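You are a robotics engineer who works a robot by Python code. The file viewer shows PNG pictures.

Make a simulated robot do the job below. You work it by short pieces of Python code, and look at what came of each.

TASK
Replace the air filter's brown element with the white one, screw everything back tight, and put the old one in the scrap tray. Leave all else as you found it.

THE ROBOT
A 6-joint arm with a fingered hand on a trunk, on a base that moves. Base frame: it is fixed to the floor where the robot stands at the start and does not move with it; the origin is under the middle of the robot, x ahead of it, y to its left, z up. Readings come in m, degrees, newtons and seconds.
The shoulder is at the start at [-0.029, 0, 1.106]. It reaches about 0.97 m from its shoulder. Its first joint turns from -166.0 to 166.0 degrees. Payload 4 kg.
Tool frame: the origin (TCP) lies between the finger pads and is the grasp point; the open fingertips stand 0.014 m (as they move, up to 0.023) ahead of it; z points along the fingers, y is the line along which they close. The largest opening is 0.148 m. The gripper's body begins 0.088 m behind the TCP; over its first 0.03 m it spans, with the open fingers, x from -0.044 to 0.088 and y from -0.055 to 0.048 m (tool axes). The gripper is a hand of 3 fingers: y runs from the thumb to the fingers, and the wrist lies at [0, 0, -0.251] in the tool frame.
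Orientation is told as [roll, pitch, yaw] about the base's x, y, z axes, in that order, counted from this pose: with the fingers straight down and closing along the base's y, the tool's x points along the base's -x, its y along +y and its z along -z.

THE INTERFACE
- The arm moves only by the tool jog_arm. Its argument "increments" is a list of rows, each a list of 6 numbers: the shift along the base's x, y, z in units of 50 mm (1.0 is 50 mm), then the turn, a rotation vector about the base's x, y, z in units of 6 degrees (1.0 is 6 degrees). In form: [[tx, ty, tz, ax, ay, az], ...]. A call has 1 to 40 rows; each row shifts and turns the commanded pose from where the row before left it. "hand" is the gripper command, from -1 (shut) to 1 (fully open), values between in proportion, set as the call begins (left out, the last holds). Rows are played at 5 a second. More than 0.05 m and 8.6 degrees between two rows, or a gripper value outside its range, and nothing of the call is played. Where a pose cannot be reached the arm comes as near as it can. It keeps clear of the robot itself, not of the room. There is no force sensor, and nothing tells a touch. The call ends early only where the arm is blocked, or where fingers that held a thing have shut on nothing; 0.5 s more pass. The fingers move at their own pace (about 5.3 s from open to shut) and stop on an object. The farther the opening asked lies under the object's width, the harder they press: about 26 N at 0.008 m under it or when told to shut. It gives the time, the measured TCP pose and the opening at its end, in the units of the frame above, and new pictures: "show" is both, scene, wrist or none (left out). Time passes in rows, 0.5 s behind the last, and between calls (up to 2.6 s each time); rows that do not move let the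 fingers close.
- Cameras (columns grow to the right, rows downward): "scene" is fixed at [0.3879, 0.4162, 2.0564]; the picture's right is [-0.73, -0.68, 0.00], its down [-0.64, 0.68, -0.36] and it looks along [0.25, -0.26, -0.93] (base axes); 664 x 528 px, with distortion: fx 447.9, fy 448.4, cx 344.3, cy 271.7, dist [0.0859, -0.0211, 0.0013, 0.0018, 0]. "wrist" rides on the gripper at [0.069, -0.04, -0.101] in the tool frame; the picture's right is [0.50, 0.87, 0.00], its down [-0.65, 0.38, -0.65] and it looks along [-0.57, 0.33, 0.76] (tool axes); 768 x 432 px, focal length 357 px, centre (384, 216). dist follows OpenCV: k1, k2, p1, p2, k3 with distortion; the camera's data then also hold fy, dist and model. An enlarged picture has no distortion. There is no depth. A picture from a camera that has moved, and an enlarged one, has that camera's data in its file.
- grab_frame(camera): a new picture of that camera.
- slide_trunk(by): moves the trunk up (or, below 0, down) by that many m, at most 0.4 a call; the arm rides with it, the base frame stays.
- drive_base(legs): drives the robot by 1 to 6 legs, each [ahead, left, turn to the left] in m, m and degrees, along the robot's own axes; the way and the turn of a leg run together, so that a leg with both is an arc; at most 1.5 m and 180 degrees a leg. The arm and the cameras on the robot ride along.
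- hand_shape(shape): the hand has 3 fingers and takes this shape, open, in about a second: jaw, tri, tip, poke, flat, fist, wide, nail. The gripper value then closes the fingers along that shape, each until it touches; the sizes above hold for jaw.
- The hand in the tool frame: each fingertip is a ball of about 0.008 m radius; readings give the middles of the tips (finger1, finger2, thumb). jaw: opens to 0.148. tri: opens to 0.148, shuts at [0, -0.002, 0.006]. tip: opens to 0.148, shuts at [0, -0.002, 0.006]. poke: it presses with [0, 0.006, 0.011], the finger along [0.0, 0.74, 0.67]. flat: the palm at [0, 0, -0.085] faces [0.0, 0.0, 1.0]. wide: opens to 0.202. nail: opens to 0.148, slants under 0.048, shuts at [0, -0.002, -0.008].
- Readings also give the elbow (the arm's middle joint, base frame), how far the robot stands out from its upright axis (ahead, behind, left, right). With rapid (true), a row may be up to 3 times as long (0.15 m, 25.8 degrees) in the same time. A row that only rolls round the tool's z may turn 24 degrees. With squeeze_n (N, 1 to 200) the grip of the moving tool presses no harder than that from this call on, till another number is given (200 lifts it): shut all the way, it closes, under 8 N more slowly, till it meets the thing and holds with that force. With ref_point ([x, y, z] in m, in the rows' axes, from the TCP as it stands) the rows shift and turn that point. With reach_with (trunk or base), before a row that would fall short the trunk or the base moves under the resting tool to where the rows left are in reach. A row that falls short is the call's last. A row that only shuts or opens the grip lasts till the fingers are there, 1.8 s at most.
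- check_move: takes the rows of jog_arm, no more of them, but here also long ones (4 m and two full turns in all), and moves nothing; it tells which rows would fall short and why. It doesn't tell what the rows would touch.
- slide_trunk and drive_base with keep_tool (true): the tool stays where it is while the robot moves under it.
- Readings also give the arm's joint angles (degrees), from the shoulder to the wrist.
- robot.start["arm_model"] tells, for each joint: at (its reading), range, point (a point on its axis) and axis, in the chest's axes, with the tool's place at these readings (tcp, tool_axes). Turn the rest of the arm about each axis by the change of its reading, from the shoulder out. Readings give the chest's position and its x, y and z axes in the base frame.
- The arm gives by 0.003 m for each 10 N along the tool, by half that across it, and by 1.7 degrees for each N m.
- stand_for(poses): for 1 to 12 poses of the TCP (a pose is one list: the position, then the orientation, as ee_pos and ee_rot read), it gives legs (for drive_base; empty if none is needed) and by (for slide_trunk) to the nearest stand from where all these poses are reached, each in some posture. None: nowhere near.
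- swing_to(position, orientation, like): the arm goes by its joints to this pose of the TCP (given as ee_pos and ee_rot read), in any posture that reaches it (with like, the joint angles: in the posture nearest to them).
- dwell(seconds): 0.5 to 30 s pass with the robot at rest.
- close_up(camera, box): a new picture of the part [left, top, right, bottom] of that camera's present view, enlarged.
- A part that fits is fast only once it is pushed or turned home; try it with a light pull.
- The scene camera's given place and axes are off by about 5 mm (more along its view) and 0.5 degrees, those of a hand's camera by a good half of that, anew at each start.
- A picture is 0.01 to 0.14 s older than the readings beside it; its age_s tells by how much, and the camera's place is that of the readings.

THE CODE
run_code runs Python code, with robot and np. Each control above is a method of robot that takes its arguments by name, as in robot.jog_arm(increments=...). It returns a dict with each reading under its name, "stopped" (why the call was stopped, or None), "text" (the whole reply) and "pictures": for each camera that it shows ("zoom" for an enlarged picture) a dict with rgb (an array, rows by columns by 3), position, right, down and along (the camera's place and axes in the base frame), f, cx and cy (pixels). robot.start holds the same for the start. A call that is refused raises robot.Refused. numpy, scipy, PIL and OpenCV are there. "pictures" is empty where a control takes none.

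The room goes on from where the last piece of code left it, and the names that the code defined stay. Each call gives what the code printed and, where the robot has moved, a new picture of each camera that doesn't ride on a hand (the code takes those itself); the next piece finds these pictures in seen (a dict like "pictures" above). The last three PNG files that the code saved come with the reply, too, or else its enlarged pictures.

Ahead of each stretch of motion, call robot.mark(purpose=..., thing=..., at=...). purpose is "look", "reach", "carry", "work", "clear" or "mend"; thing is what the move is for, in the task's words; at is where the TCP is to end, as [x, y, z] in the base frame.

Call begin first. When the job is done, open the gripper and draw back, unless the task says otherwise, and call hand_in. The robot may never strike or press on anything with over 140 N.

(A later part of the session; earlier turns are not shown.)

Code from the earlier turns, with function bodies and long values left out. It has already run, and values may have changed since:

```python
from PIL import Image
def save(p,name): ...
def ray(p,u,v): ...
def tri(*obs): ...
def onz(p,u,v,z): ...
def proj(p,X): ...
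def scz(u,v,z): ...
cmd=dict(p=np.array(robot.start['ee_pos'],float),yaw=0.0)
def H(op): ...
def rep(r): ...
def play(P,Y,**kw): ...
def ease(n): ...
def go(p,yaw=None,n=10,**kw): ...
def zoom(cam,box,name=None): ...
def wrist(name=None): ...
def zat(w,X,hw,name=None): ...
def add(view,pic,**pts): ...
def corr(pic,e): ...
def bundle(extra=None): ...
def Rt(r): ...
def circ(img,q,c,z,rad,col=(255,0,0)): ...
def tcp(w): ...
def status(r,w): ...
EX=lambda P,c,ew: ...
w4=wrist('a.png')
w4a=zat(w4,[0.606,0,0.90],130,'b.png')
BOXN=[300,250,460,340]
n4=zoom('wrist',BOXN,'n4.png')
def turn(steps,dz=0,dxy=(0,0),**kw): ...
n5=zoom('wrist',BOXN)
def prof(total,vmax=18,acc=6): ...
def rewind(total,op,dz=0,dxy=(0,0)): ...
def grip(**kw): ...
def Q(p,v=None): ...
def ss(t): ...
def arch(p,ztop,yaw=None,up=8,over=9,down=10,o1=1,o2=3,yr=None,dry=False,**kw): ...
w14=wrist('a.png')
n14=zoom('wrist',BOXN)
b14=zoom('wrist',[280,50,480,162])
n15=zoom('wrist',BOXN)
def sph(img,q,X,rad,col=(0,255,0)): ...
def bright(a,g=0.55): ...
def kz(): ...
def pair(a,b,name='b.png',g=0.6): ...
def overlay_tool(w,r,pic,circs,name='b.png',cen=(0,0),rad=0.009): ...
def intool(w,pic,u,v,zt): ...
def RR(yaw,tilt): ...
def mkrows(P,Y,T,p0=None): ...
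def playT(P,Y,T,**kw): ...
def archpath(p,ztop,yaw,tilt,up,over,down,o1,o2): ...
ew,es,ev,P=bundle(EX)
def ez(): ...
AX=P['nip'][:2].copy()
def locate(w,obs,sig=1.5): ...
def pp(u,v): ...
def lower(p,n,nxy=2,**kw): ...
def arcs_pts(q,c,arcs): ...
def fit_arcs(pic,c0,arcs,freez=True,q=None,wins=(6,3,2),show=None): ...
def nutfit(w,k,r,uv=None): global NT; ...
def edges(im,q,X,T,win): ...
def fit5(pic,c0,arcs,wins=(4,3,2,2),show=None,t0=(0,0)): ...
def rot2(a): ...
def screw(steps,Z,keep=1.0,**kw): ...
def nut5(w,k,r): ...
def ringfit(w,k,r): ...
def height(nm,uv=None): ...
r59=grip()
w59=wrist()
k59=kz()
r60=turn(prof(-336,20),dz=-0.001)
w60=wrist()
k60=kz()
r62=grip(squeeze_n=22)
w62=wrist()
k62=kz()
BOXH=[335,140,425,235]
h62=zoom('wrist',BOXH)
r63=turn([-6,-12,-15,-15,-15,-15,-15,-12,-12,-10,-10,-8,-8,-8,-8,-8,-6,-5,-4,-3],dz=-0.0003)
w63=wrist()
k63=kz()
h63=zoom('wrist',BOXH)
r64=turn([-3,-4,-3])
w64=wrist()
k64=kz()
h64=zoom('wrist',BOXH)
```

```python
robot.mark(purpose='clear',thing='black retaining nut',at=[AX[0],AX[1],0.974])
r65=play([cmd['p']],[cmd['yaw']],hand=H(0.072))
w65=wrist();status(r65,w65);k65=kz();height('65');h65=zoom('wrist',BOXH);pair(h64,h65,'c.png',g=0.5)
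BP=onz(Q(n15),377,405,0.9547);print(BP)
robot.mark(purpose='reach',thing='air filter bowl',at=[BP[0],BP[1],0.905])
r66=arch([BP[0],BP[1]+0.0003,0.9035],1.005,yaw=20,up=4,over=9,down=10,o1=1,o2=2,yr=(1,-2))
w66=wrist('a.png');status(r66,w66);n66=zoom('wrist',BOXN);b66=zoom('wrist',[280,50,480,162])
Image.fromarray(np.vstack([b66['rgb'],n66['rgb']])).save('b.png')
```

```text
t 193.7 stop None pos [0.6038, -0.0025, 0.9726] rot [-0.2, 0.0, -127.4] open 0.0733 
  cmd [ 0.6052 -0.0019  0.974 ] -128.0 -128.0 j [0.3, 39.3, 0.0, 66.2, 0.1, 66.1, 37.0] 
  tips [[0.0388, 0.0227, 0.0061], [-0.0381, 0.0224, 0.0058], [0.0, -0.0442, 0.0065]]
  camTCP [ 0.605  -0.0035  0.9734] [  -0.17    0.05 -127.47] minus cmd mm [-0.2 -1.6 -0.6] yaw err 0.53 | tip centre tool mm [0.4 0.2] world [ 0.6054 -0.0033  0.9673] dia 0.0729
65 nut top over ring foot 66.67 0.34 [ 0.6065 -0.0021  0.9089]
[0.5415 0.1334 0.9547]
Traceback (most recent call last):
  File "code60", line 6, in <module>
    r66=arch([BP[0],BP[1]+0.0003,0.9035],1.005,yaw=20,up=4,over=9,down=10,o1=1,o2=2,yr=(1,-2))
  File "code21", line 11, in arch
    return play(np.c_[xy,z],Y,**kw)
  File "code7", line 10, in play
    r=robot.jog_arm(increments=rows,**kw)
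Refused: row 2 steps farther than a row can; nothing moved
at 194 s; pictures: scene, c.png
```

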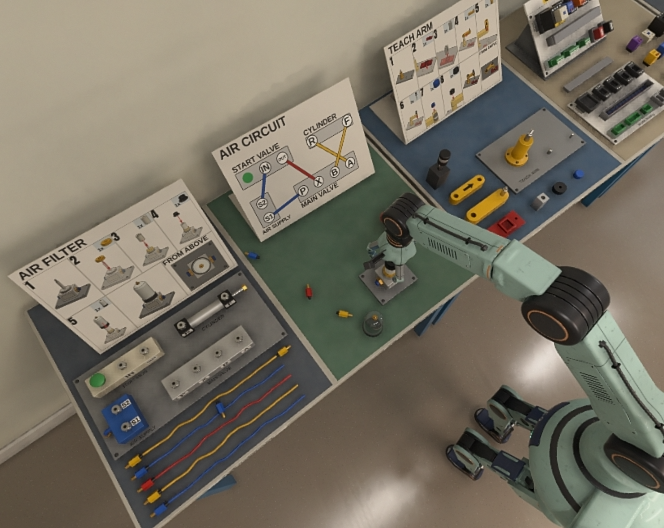

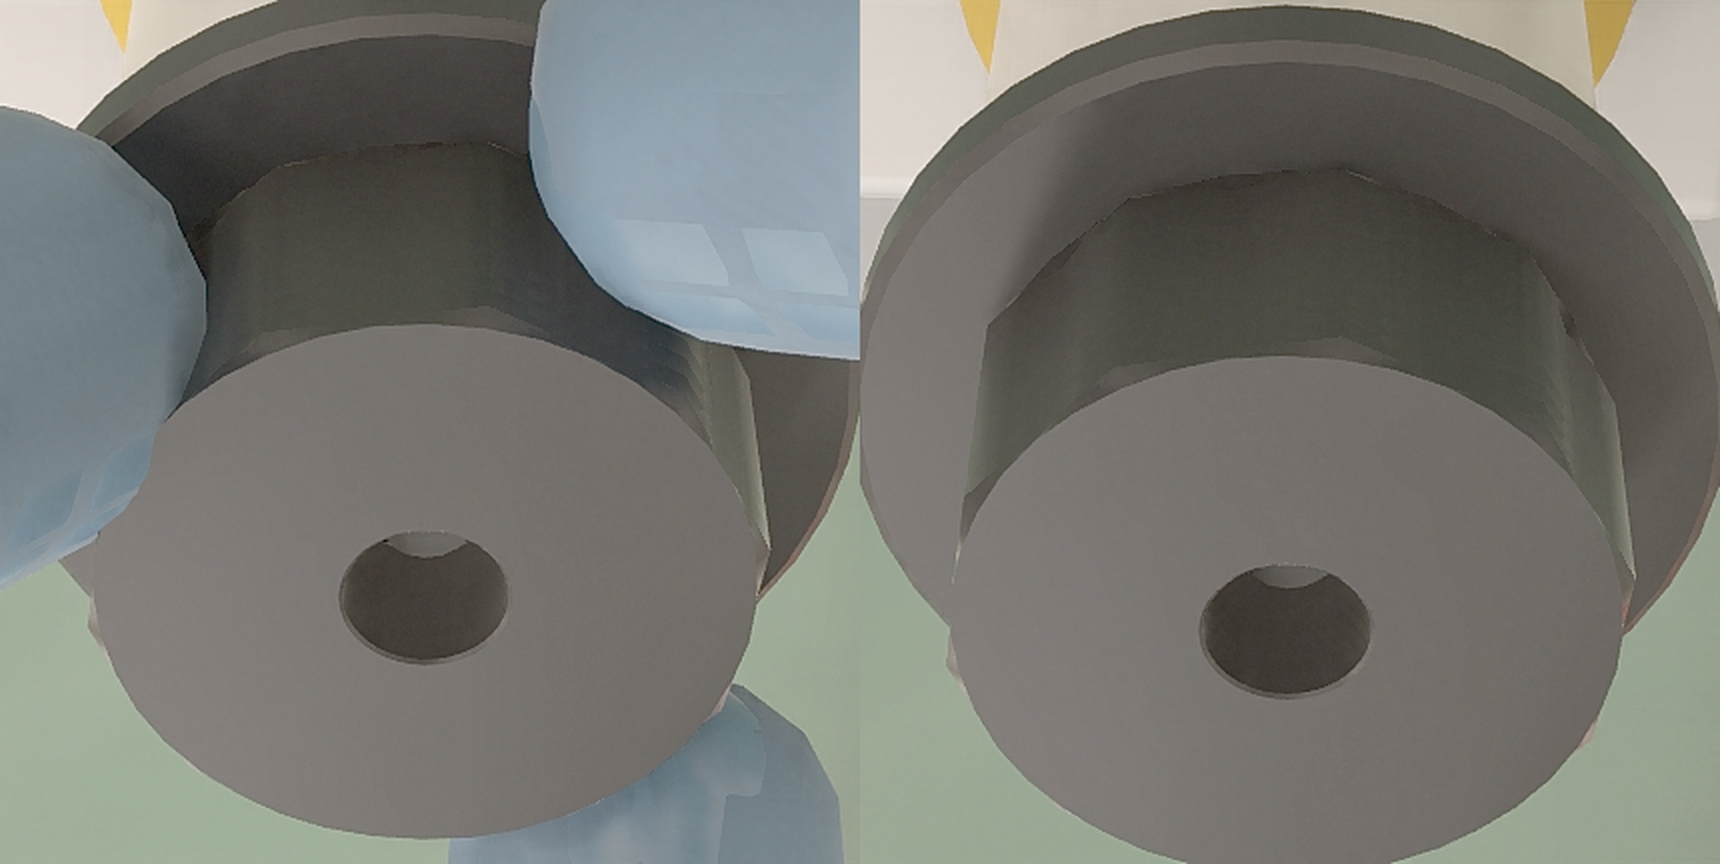

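```python
robot.mark(purpose='reach',thing='air filter bowl',at=[BP[0],BP[1],0.905])
r66=arch([BP[0],BP[1]+0.0005,0.9035],1.005,yaw=5,up=4,over=9,down=10,o1=1,o2=2,yr=(1,-2))
w66=wrist('a.png');status(r66,w66);n66=zoom('wrist',BOXN);b66=zoom('wrist',[280,50,480,162])
Image.fromarray(np.vstack([b66['rgb'],n66['rgb']])).save('b.png')
```

```text
t 198.1 stop None pos [0.5402, 0.1333, 0.9028] rot [0.1, 0.2, 5.6] open 0.0729 
  cmd [0.5415 0.1339 0.9035] 5.0 5.0 j [-13.5, 37.2, 0.0, 83.4, -2.4, 51.3, -80.7] 
  tips [[0.0379, 0.0218, 0.0057], [-0.0379, 0.0229, 0.0062], [0.0, -0.0442, 0.0065]]
  camTCP [0.5426 0.1354 0.9032] [-0.04  0.37  5.54] minus cmd mm [ 1.1  1.5 -0.3] yaw err 0.54 | tip centre tool mm [-0.3 -0.1] world [0.5429 0.1353 0.8971] dia 0.0721
at 198 s; pictures: scene, a.png, b.png
```

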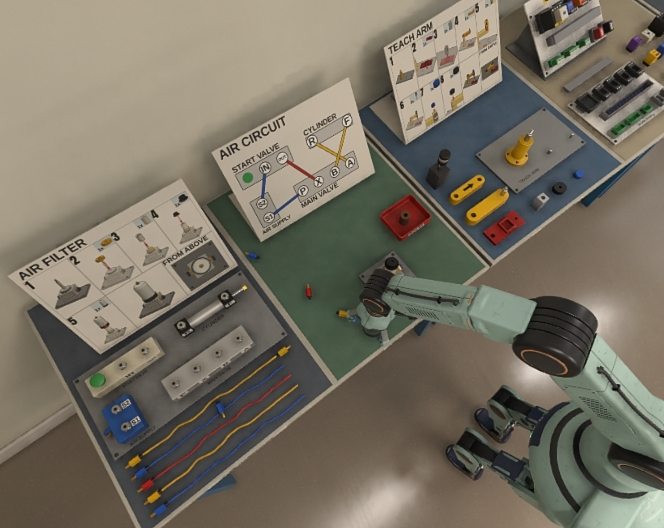

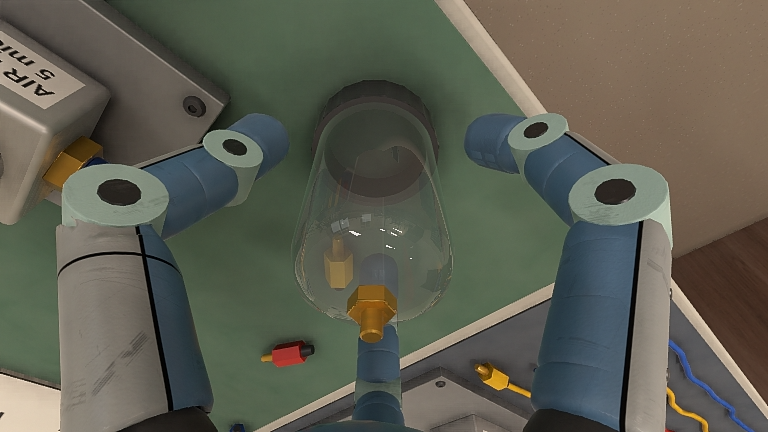

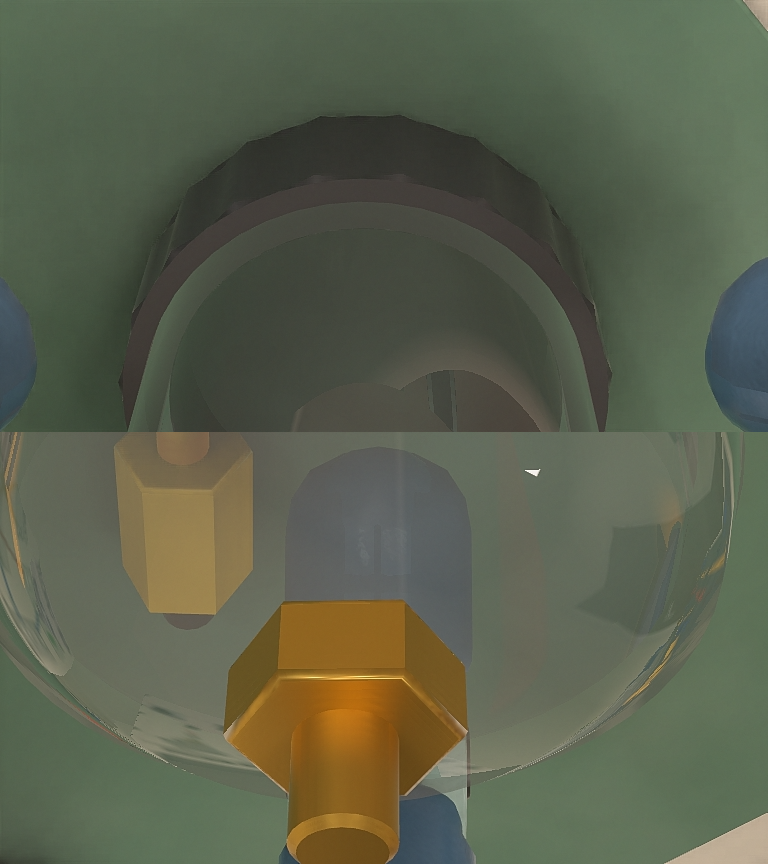

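```python
BOXB=[280,50,480,162]
r67=play([cmd['p']+[0.0005,-0.0006,0.002]]*7,[cmd['yaw']]*7,hand=-1,squeeze_n=200)
w67=wrist('a.png');status(r67,w67);n67=zoom('wrist',BOXN);b67=zoom('wrist',BOXB)
Image.fromarray(np.vstack([np.hstack([b14['rgb'],b67['rgb']]),np.hstack([n14['rgb'],n67['rgb']])])).save('b.png')
```

```text
t 200.0 stop None pos [0.5406, 0.1321, 0.905] rot [0.1, 0.1, 5.5] open 0.0472 
  cmd [0.542  0.1333 0.9055] 5.0 5.0 j [-13.4, 37.0, 0.0, 83.5, -2.4, 51.4, -80.8] 
  tips [[0.0262, 0.0155, 0.0051], [-0.0271, 0.0161, 0.0054], [-0.0001, -0.0277, 0.0051]]
  camTCP [0.541  0.1339 0.9049] [0.12 0.28 5.59] minus cmd mm [-1.   0.6 -0.6] yaw err 0.59 | tip centre tool mm [-0.6  2.2] world [0.5413 0.1362 0.8997] dia 0.0438
at 200 s; pictures: scene, a.png, b.png
```

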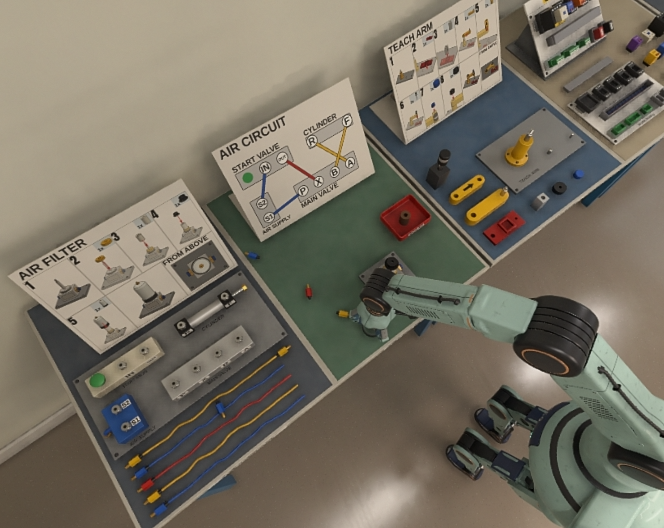

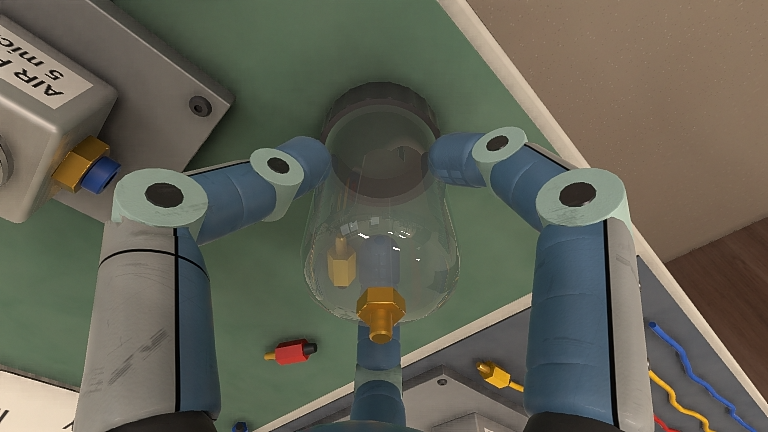

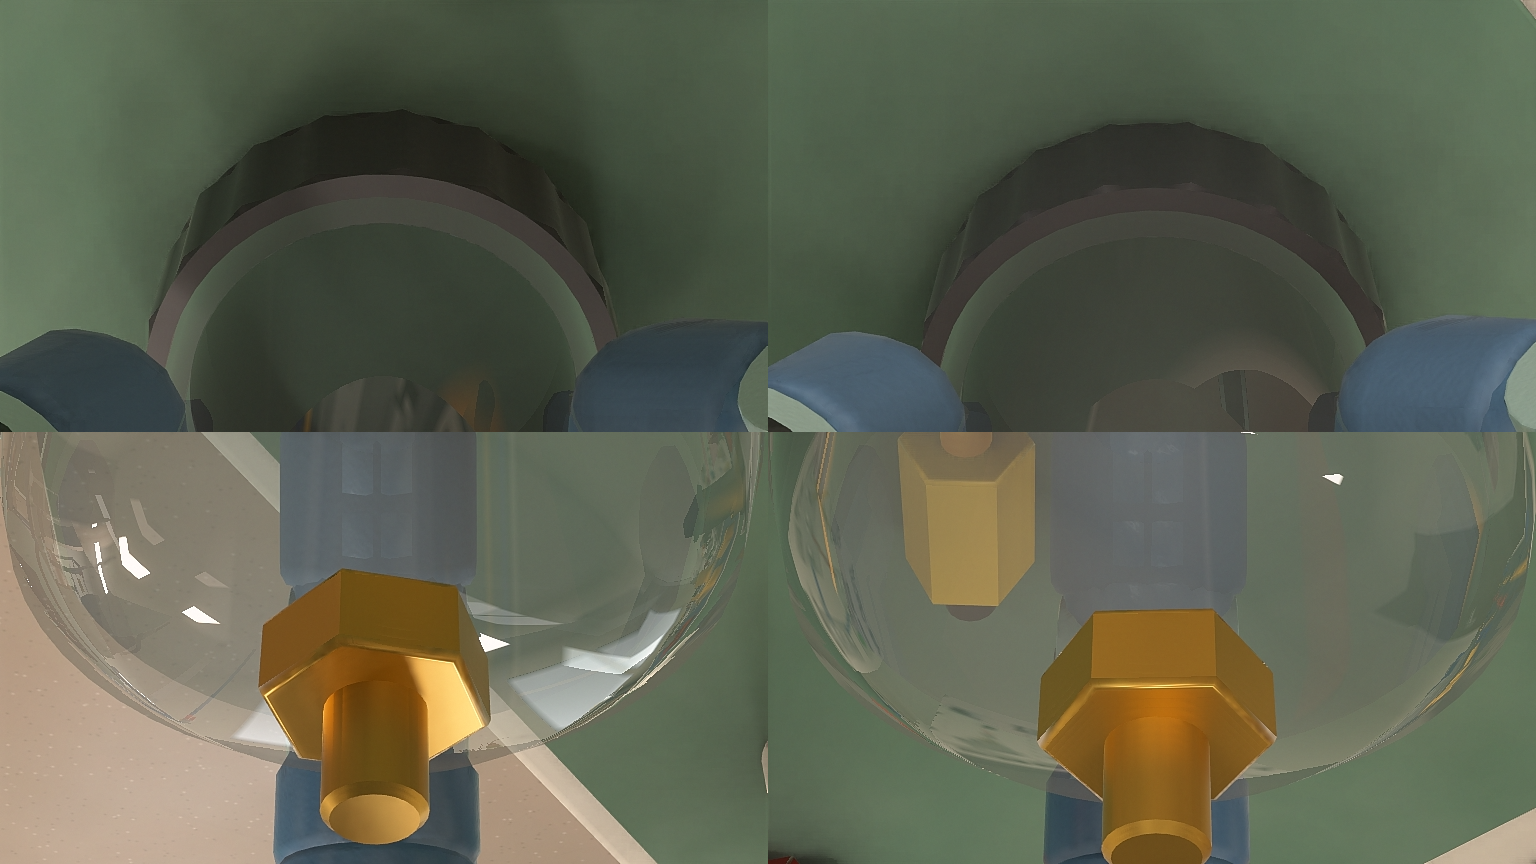

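```python
robot.mark(purpose='carry',thing='air filter bowl',at=[0.6075,-0.0024,0.958])
r68=arch([0.6075,-0.0024,1.036],1.05,yaw=77,up=11,over=9,down=4,o1=5,o2=2,yr=(2,-2))
BOXM=[300,265,460,355]
w68=wrist();status(r68,w68);n68=zoom('wrist',BOXN);b68=zoom('wrist',BOXB);m68=zoom('wrist',BOXM,'c.png');s68=zoom('wrist',[240,0,520,158],'a.png')
Image.fromarray(np.vstack([np.hstack([b67['rgb'],b68['rgb']]),np.hstack([n67['rgb'],n68['rgb']])])).save('b.png')
```

```text
t 203.7 stop None pos [0.6073, -0.0038, 1.0354] rot [0.0, 0.3, 77.4] open 0.0471 
  cmd [ 0.6075 -0.0024  1.036 ] 77.0 77.0 j [0.3, 36.8, 0.0, 60.3, -0.3, 74.5, -167.6] 
  tips [[0.0257, 0.016, 0.005], [-0.0271, 0.0161, 0.0054], [-0.0001, -0.0277, 0.0051]]
  camTCP [ 0.6068 -0.0032  1.0361] [-0.03  0.3  77.36] minus cmd mm [-0.7 -0.8  0.1] yaw err 0.36 | tip centre tool mm [-0.7  2.1] world [ 0.6049 -0.002   1.0309] dia 0.0437
at 204 s; pictures: scene, c.png, a.png, b.png
```

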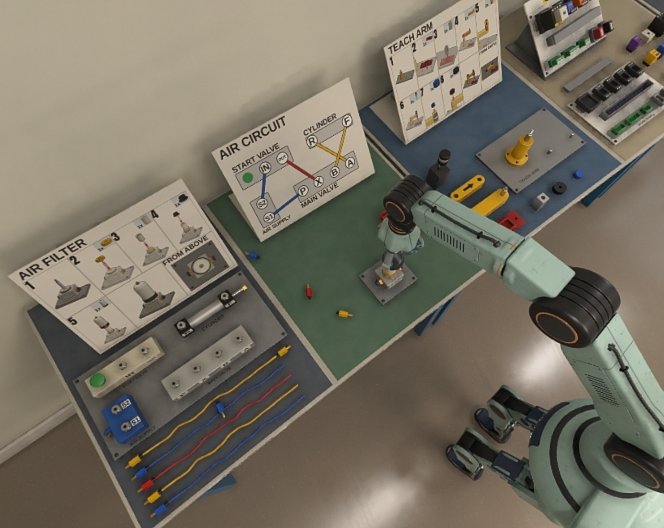

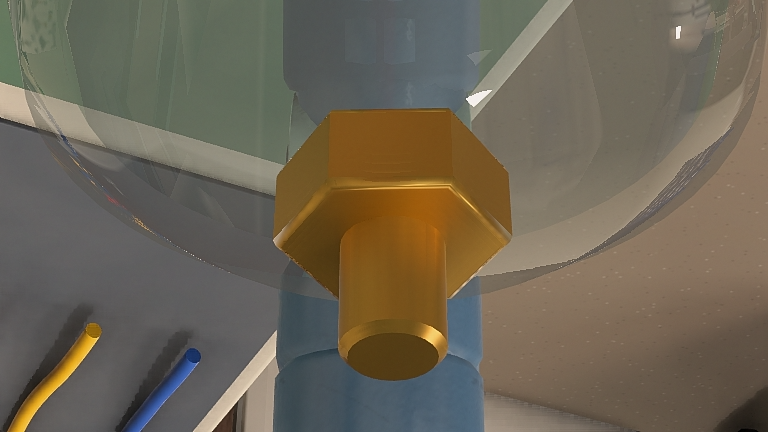

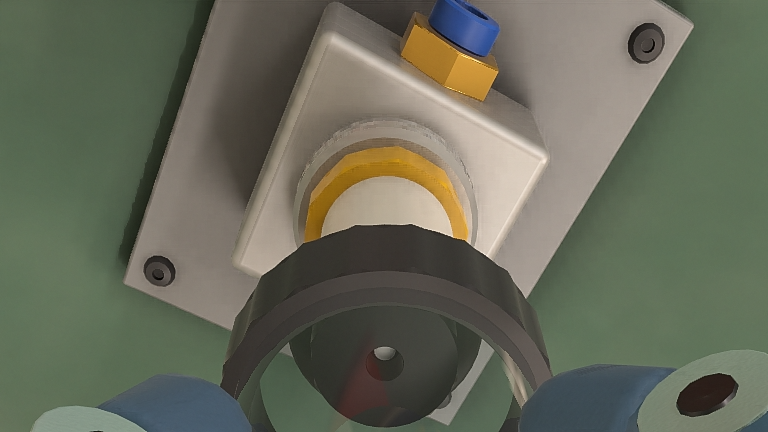

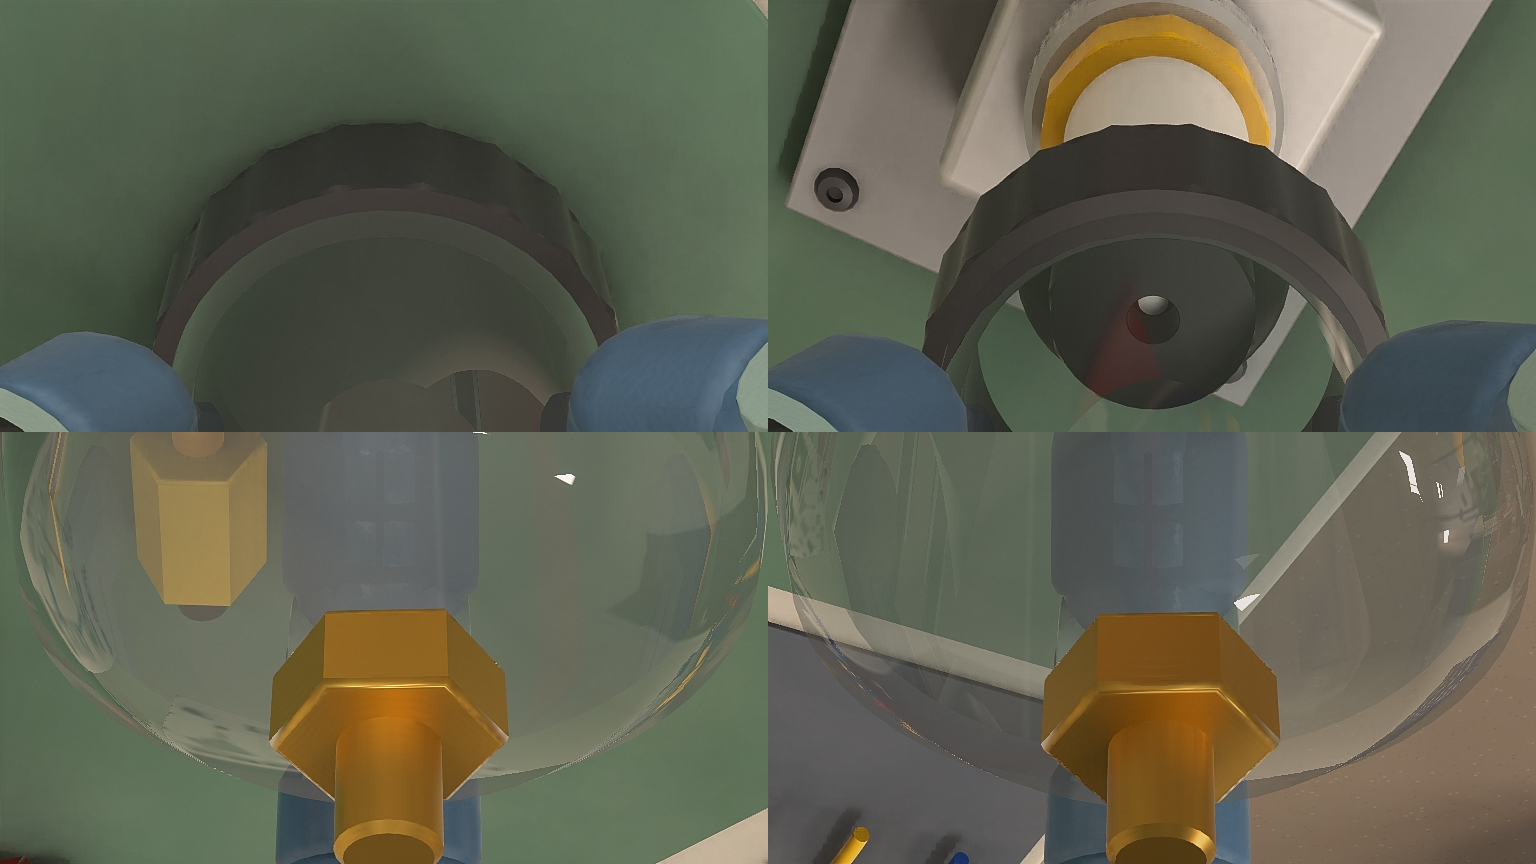

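```python
rd=np.array([0.866,-0.5,0])
def bowl_tool(w,bp,buv,npic,nuv,zb):
    b=intool(w,bp,*buv,zb)-0.0283*rd;n=intool(w,npic,*nuv,zb-0.1047);return b,n
for zb in (0.053,0.054,0.055,0.056):
    print(zb,'now',[(x*1000).round(1) for x in bowl_tool(w68,b68,(387,124),m68,(393,357),zb)],'seated',[(x*1000).round(1) for x in bowl_tool(w4,w4a,(370,53),n4,(377,377),zb)],'set down',[(x*1000).round(1) for x in bowl_tool(w14,b14,(383,111),n14,(375,388),zb)])
p,R,e=locate(w68,[(s68,P['sNM'],(648,45)),(s68,P['sFP'],(158,273)),(s68,[*AX,0.9737],(385,363))])
b,n=bowl_tool(w68,b68,(387,124),m68,(393,357),0.054)
print('bottom',((p+R@b)[:2]-AX)*1000,(p+R@b)[2],'top',((p+R@n)[:2]-AX)*1000)
```

```text
0.053 now [array([-0.2,  1.9, 53. ]), array([ -0.6,   2.4, -51.7])] seated [array([ 1.7,  0.6, 53. ]), array([  3.4,  -0.9, -51.7])] set down [array([ 0.9,  0.8, 53. ]), array([  2.4,  -0.4, -51.7])]
0.054 now [array([-0.5,  2. , 54. ]), array([ -2.1,   3.3, -50.7])] seated [array([ 1.4,  0.8, 54. ]), array([  2. ,  -0.1, -50.7])] set down [array([ 0.6,  0.9, 54. ]), array([  1. ,   0.4, -50.7])]
0.055 now [array([-0.8,  2.2, 55. ]), array([ -3.6,   4.1, -49.7])] seated [array([ 1. ,  0.9, 55. ]), array([  0.6,   0.7, -49.7])] set down [array([ 0.2,  1.2, 55. ]), array([ -0.4,   1.2, -49.7])]
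0.056 now [array([-1.1,  2.4, 56. ]), array([ -5.1,   5. , -48.7])] seated [array([ 0.7,  1.2, 56. ]), array([ -0.8,   1.5, -48.7])] set down [array([-0.1,  1.3, 56. ]), array([ -1.9,   2. , -48.7])]
  locate [ 0.6075 -0.0028  1.0357] minus cmd [-0.  -0.4 -0.3] [-0.06  0.27 77.37] res [-1.2 -0.5  0.9  0.7 -0.2 -0.2]
bottom [-0.35960823 -0.18929576] 0.9817188391863797 top [-1.2214694   2.14223916]
at 204 s; pictures: none, as the robot has not moved
```

```python
r69=lower([0.6078,-0.0023,0.9555],15)
w69=wrist();status(r69,w69);n69=zoom('wrist',BOXN);b69=zoom('wrist',BOXB);m69=zoom('wrist',BOXM);s69=zoom('wrist',[220,0,540,180],'a.png')
Image.fromarray(np.vstack([np.hstack([b68['rgb'],b69['rgb']]),np.hstack([n68['rgb'],n69['rgb']])])).save('b.png')
```

```text
t 206.9 stop None pos [0.6068, -0.0045, 0.9562] rot [0.0, 0.2, 77.3] open 0.047 
  cmd [ 0.6078 -0.0023  0.9555] 77.0 77.0 j [0.3, 40.7, 0.0, 66.3, -0.2, 64.5, -167.5] 
  tips [[0.0259, 0.0154, 0.0055], [-0.0266, 0.0175, 0.0053], [-0.0001, -0.0277, 0.0051]]
  camTCP [ 0.6078 -0.0032  0.9567] [-0.12  0.3  77.27] minus cmd mm [-0.  -0.9  1.2] yaw err 0.27 | tip centre tool mm [-0.9  2.2] world [ 0.6058 -0.0018  0.9513] dia 0.0438
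at 207 s; pictures: scene, a.png, b.png
```

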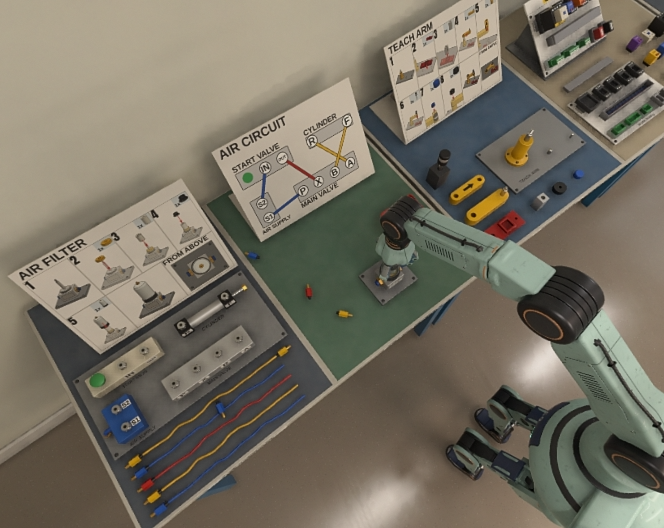

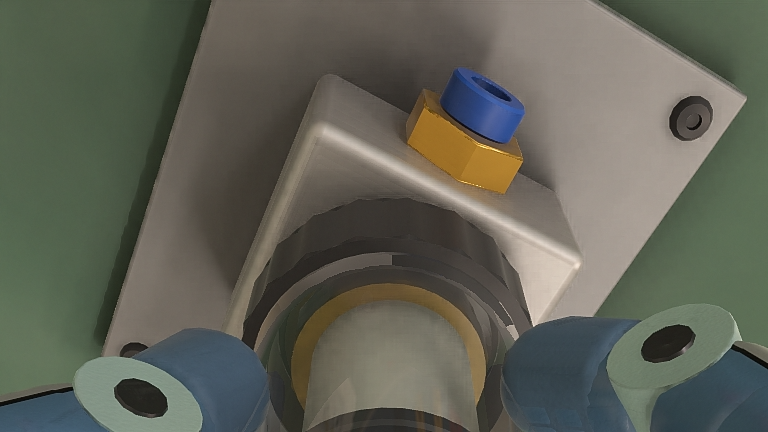

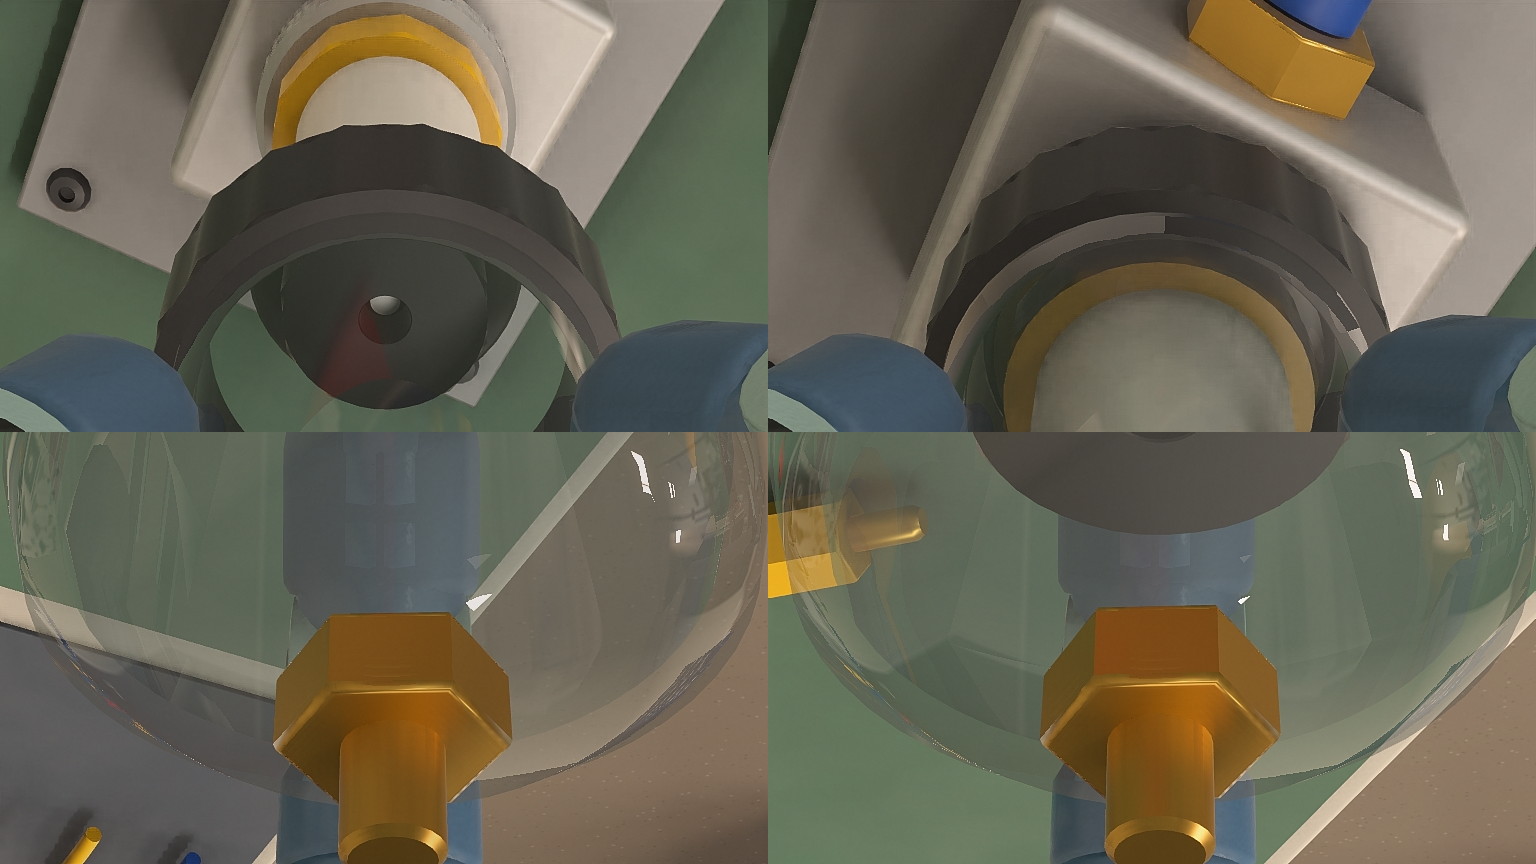

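```python
AXC=np.array([0.6057,-0.0013])
robot.mark(purpose='work',thing='air filter bowl',at=[AX[0],AX[1],0.954])
st=[-3,-6,-9]+[-12]*10+[-16]*11+[-12,-7,-3];print(sum(st))
s=-np.cumsum(st)
r70=screw(st,0.9555-0.0012*np.clip(s/40,0,1)-np.clip(s-100,0,None)/360*0.0025,keep=0.6)
w70=wrist('a.png');status(r70,w70);n70=zoom('wrist',BOXN);b70=zoom('wrist',BOXB)
Image.fromarray(np.vstack([np.hstack([b69['rgb'],b70['rgb']]),np.hstack([n69['rgb'],n70['rgb']])])).save('b.png')
```

```text
-336
t 212.7 stop None pos [0.6079, -0.0035, 0.9548] rot [-0.2, 0.1, 101.7] open 0.0468 
  cmd [ 0.6071 -0.0013  0.9527] -259.0 101.0 j [0.3, 40.6, 0.0, 66.8, 0.0, 63.8, 168.1] 
  tips [[0.0259, 0.0154, 0.0055], [-0.0269, 0.016, 0.0046], [-0.0001, -0.0277, 0.0051]]
  camTCP [ 0.6066 -0.0017  0.9534] [ -0.2    0.1  101.69] minus cmd mm [-0.5 -0.4  0.7] yaw err 0.69 | tip centre tool mm [-0.7  2. ] world [ 0.6045 -0.0015  0.9483] dia 0.0435
at 213 s; pictures: scene, a.png, b.png
```

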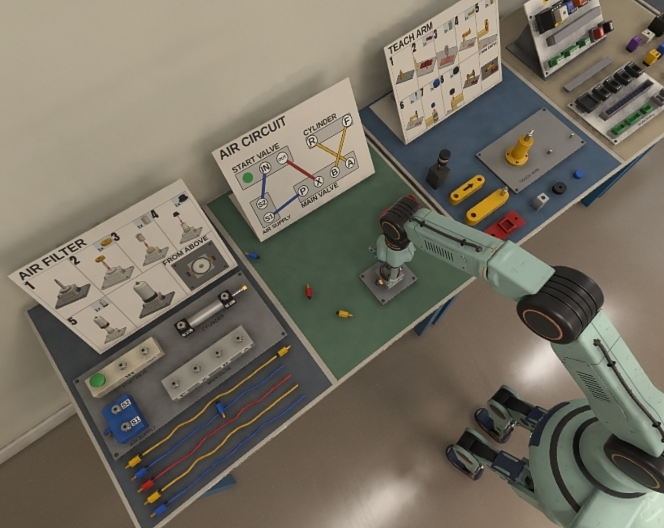

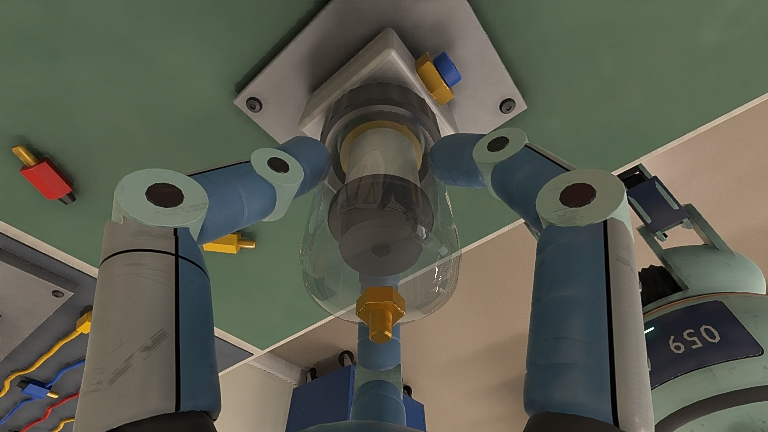

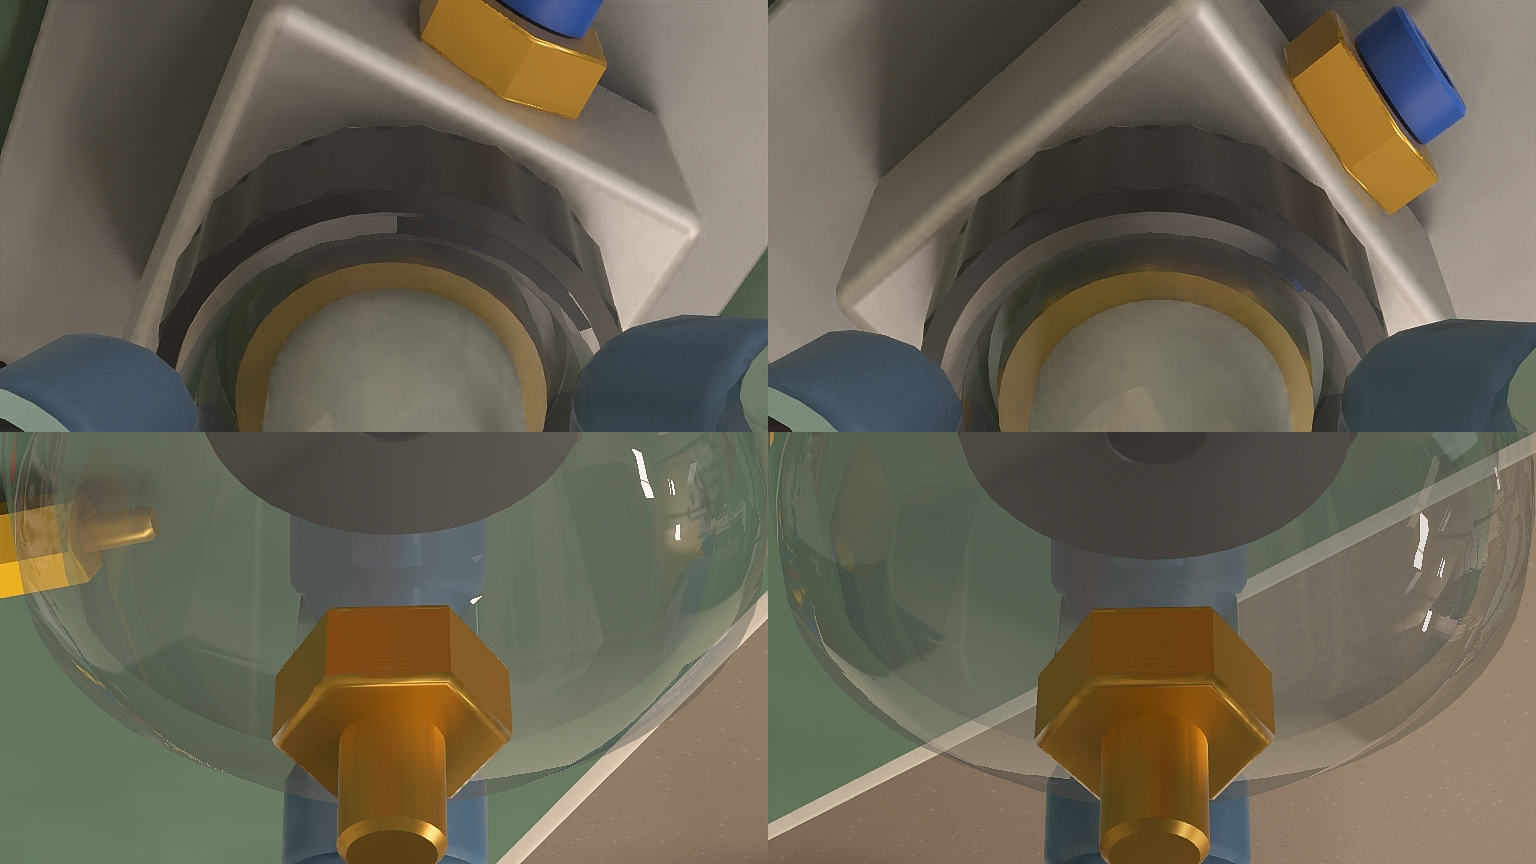

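```python
robot.mark(purpose='reach',thing='air filter bowl',at=[AX[0],AX[1],0.955])
r71=rewind(280,0.066,dz=0.002,dxy=AXC-cmd['p'][:2])
r72=grip()
w72=wrist();status(r72,w72);n72=zoom('wrist',BOXN)
robot.mark(purpose='work',thing='air filter bowl',at=[AX[0],AX[1],0.953])
r73=turn(prof(-280,18),dz=-0.0023)
w73=wrist('a.png');status(r73,w73);n73=zoom('wrist',BOXN)
Image.fromarray(np.vstack([np.hstack([n4['rgb'],n5['rgb']]),np.hstack([n72['rgb'],n73['rgb']])])).save('b.png')
```

```text
t 216.8 stop None pos [0.6047, -0.002, 0.9551] rot [0.2, -0.1, 21.8] open 0.0661 
  cmd [ 0.6057 -0.0013  0.9547] 21.0 21.0 j [0.3, 40.4, 0.0, 67.2, 0.4, 63.9, -112.3] 
  tips [[0.0359, 0.02, 0.0058], [-0.0365, 0.0201, 0.0055], [-0.0007, -0.0414, 0.0061]]
t 218.9 stop None pos [0.6051, -0.0018, 0.9543] rot [0.2, -0.1, 21.6] open 0.0462 
  cmd [ 0.6057 -0.0013  0.9547] 21.0 21.0 j [0.4, 40.5, 0.0, 67.1, 0.3, 63.9, -112.1] 
  tips [[0.0269, 0.0153, 0.0065], [-0.026, 0.015, 0.0052], [0.0006, -0.0295, 0.0049]]
  camTCP [ 0.6065 -0.0011  0.9555] [ 0.31 -0.01 21.73] minus cmd mm [0.8 0.2 0.9] yaw err 0.73 | tip centre tool mm [0.5 0.7] world [ 0.6058 -0.0006  0.95  ] dia 0.0443
t 222.9 stop None pos [0.6043, -0.0032, 0.952] rot [0.1, 0.2, 101.6] open 0.046 
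  cmd [ 0.6057 -0.0013  0.9524] -259.0 101.0 j [0.2, 40.7, 0.0, 67.1, 0.0, 63.7, 168.3] 
  tips [[0.0269, 0.0153, 0.0065], [-0.026, 0.015, 0.0052], [0.0006, -0.0295, 0.0049]]
  camTCP [ 0.6055 -0.0028  0.953 ] [  0.06   0.17 101.51] minus cmd mm [-0.2 -1.5  0.7] yaw err 0.51 | tip centre tool mm [0.5 0.7] world [ 0.605  -0.0034  0.9475] dia 0.0443
at 223 s; pictures: scene, a.png, b.png
```

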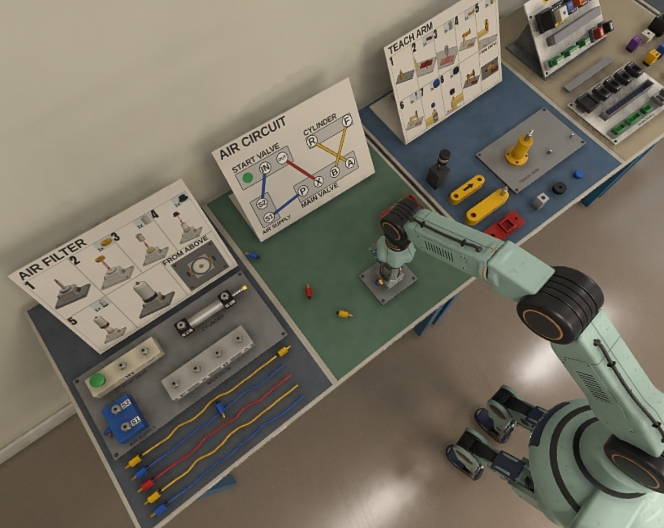

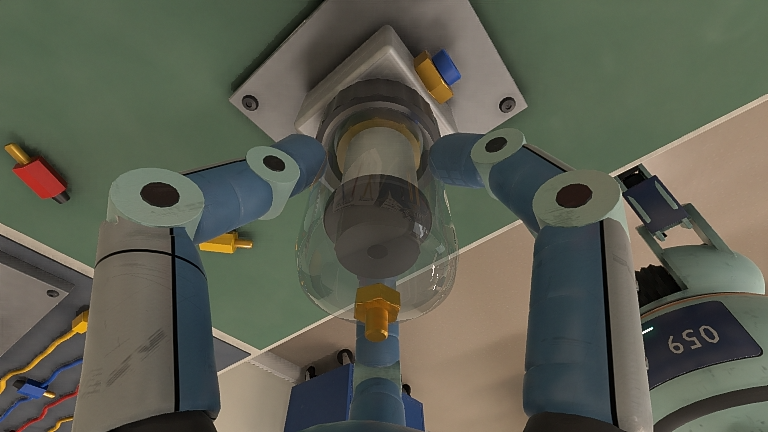

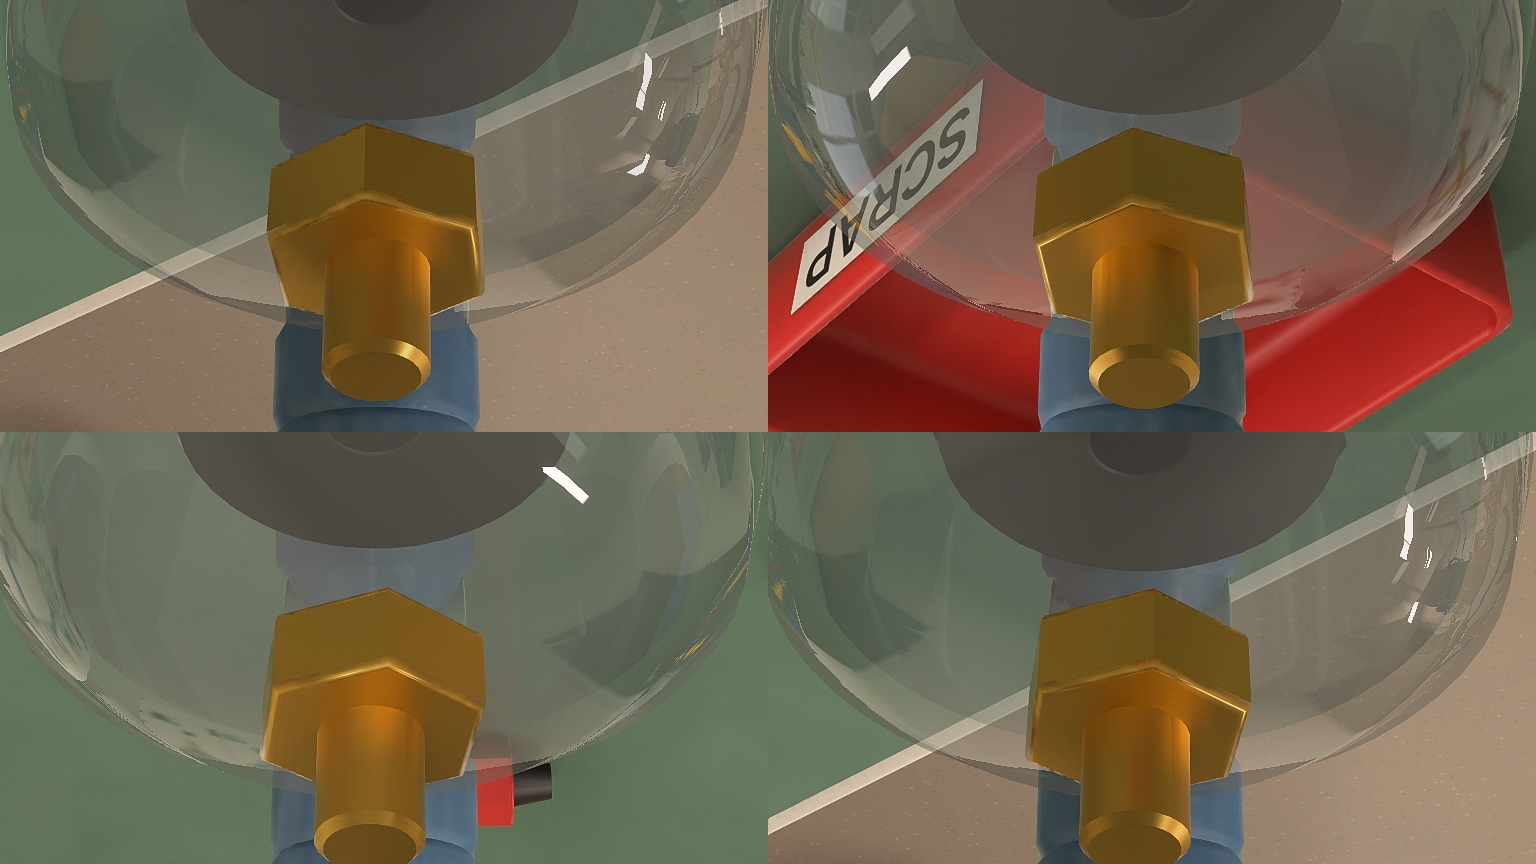

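```python
robot.mark(purpose='reach',thing='air filter bowl',at=[AX[0],AX[1],0.953])
r74=rewind(190,0.066,dz=0.001)
r75=grip()
w75=wrist();status(r75,w75);n75=zoom('wrist',BOXN)
robot.mark(purpose='work',thing='air filter bowl',at=[AX[0],AX[1],0.953])
r76=turn([-5,-10,-12,-12,-10,-9,-8,-8,-7,-7,-6,-6,-5,-5,-3],dz=-0.0008)
w76=wrist('a.png');status(r76,w76);n76=zoom('wrist',BOXN)
Image.fromarray(np.vstack([np.hstack([n4['rgb'],n73['rgb']]),np.hstack([n75['rgb'],n76['rgb']])])).save('b.png')
```

```text
t 227.1 stop None pos [0.6043, -0.0034, 0.9524] rot [0.1, -0.1, -68.4] open 0.0669 
  cmd [ 0.6057 -0.0013  0.9534] -69.0 -69.0 j [0.3, 40.5, 0.0, 67.3, 0.1, 63.5, -21.9] 
  tips [[0.0361, 0.0212, 0.0059], [-0.0358, 0.0194, 0.0055], [0.0004, -0.0408, 0.0062]]
t 229.2 stop None pos [0.6044, -0.0033, 0.9519] rot [0.0, -0.1, -68.4] open 0.0475 
  cmd [ 0.6057 -0.0013  0.9534] -69.0 -69.0 j [0.3, 40.6, 0.0, 67.3, 0.1, 63.5, -22.0] 
  tips [[0.0256, 0.015, 0.0052], [-0.0257, 0.0146, 0.0053], [-0.0003, -0.0296, 0.0053]]
  camTCP [ 0.6068 -0.0029  0.952 ] [ -0.05   0.14 -68.34] minus cmd mm [ 1.1 -1.6 -1.4] yaw err 0.66 | tip centre tool mm [0.1 0. ] world [ 0.6067 -0.0028  0.9467] dia 0.0432
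t 232.5 stop None pos [0.6042, -0.0024, 0.9511] rot [0.0, -0.2, 179.4] open 0.0472 
  cmd [ 0.6057 -0.0013  0.9526] -182.0 178.0 j [0.3, 40.5, 0.0, 67.4, 0.1, 63.7, 90.4] 
  tips [[0.0279, 0.0119, 0.0057], [-0.0241, 0.0182, 0.0047], [-0.0003, -0.0296, 0.0053]]
  camTCP [ 0.6045 -0.0025  0.9522] [ -0.02  -0.17 179.31] minus cmd mm [-1.2 -1.2 -0.4] yaw err 1.31 | tip centre tool mm [0.1 0.4] world [ 0.6046 -0.003   0.947 ] dia 0.0441
at 232 s; pictures: scene, a.png, b.png
```

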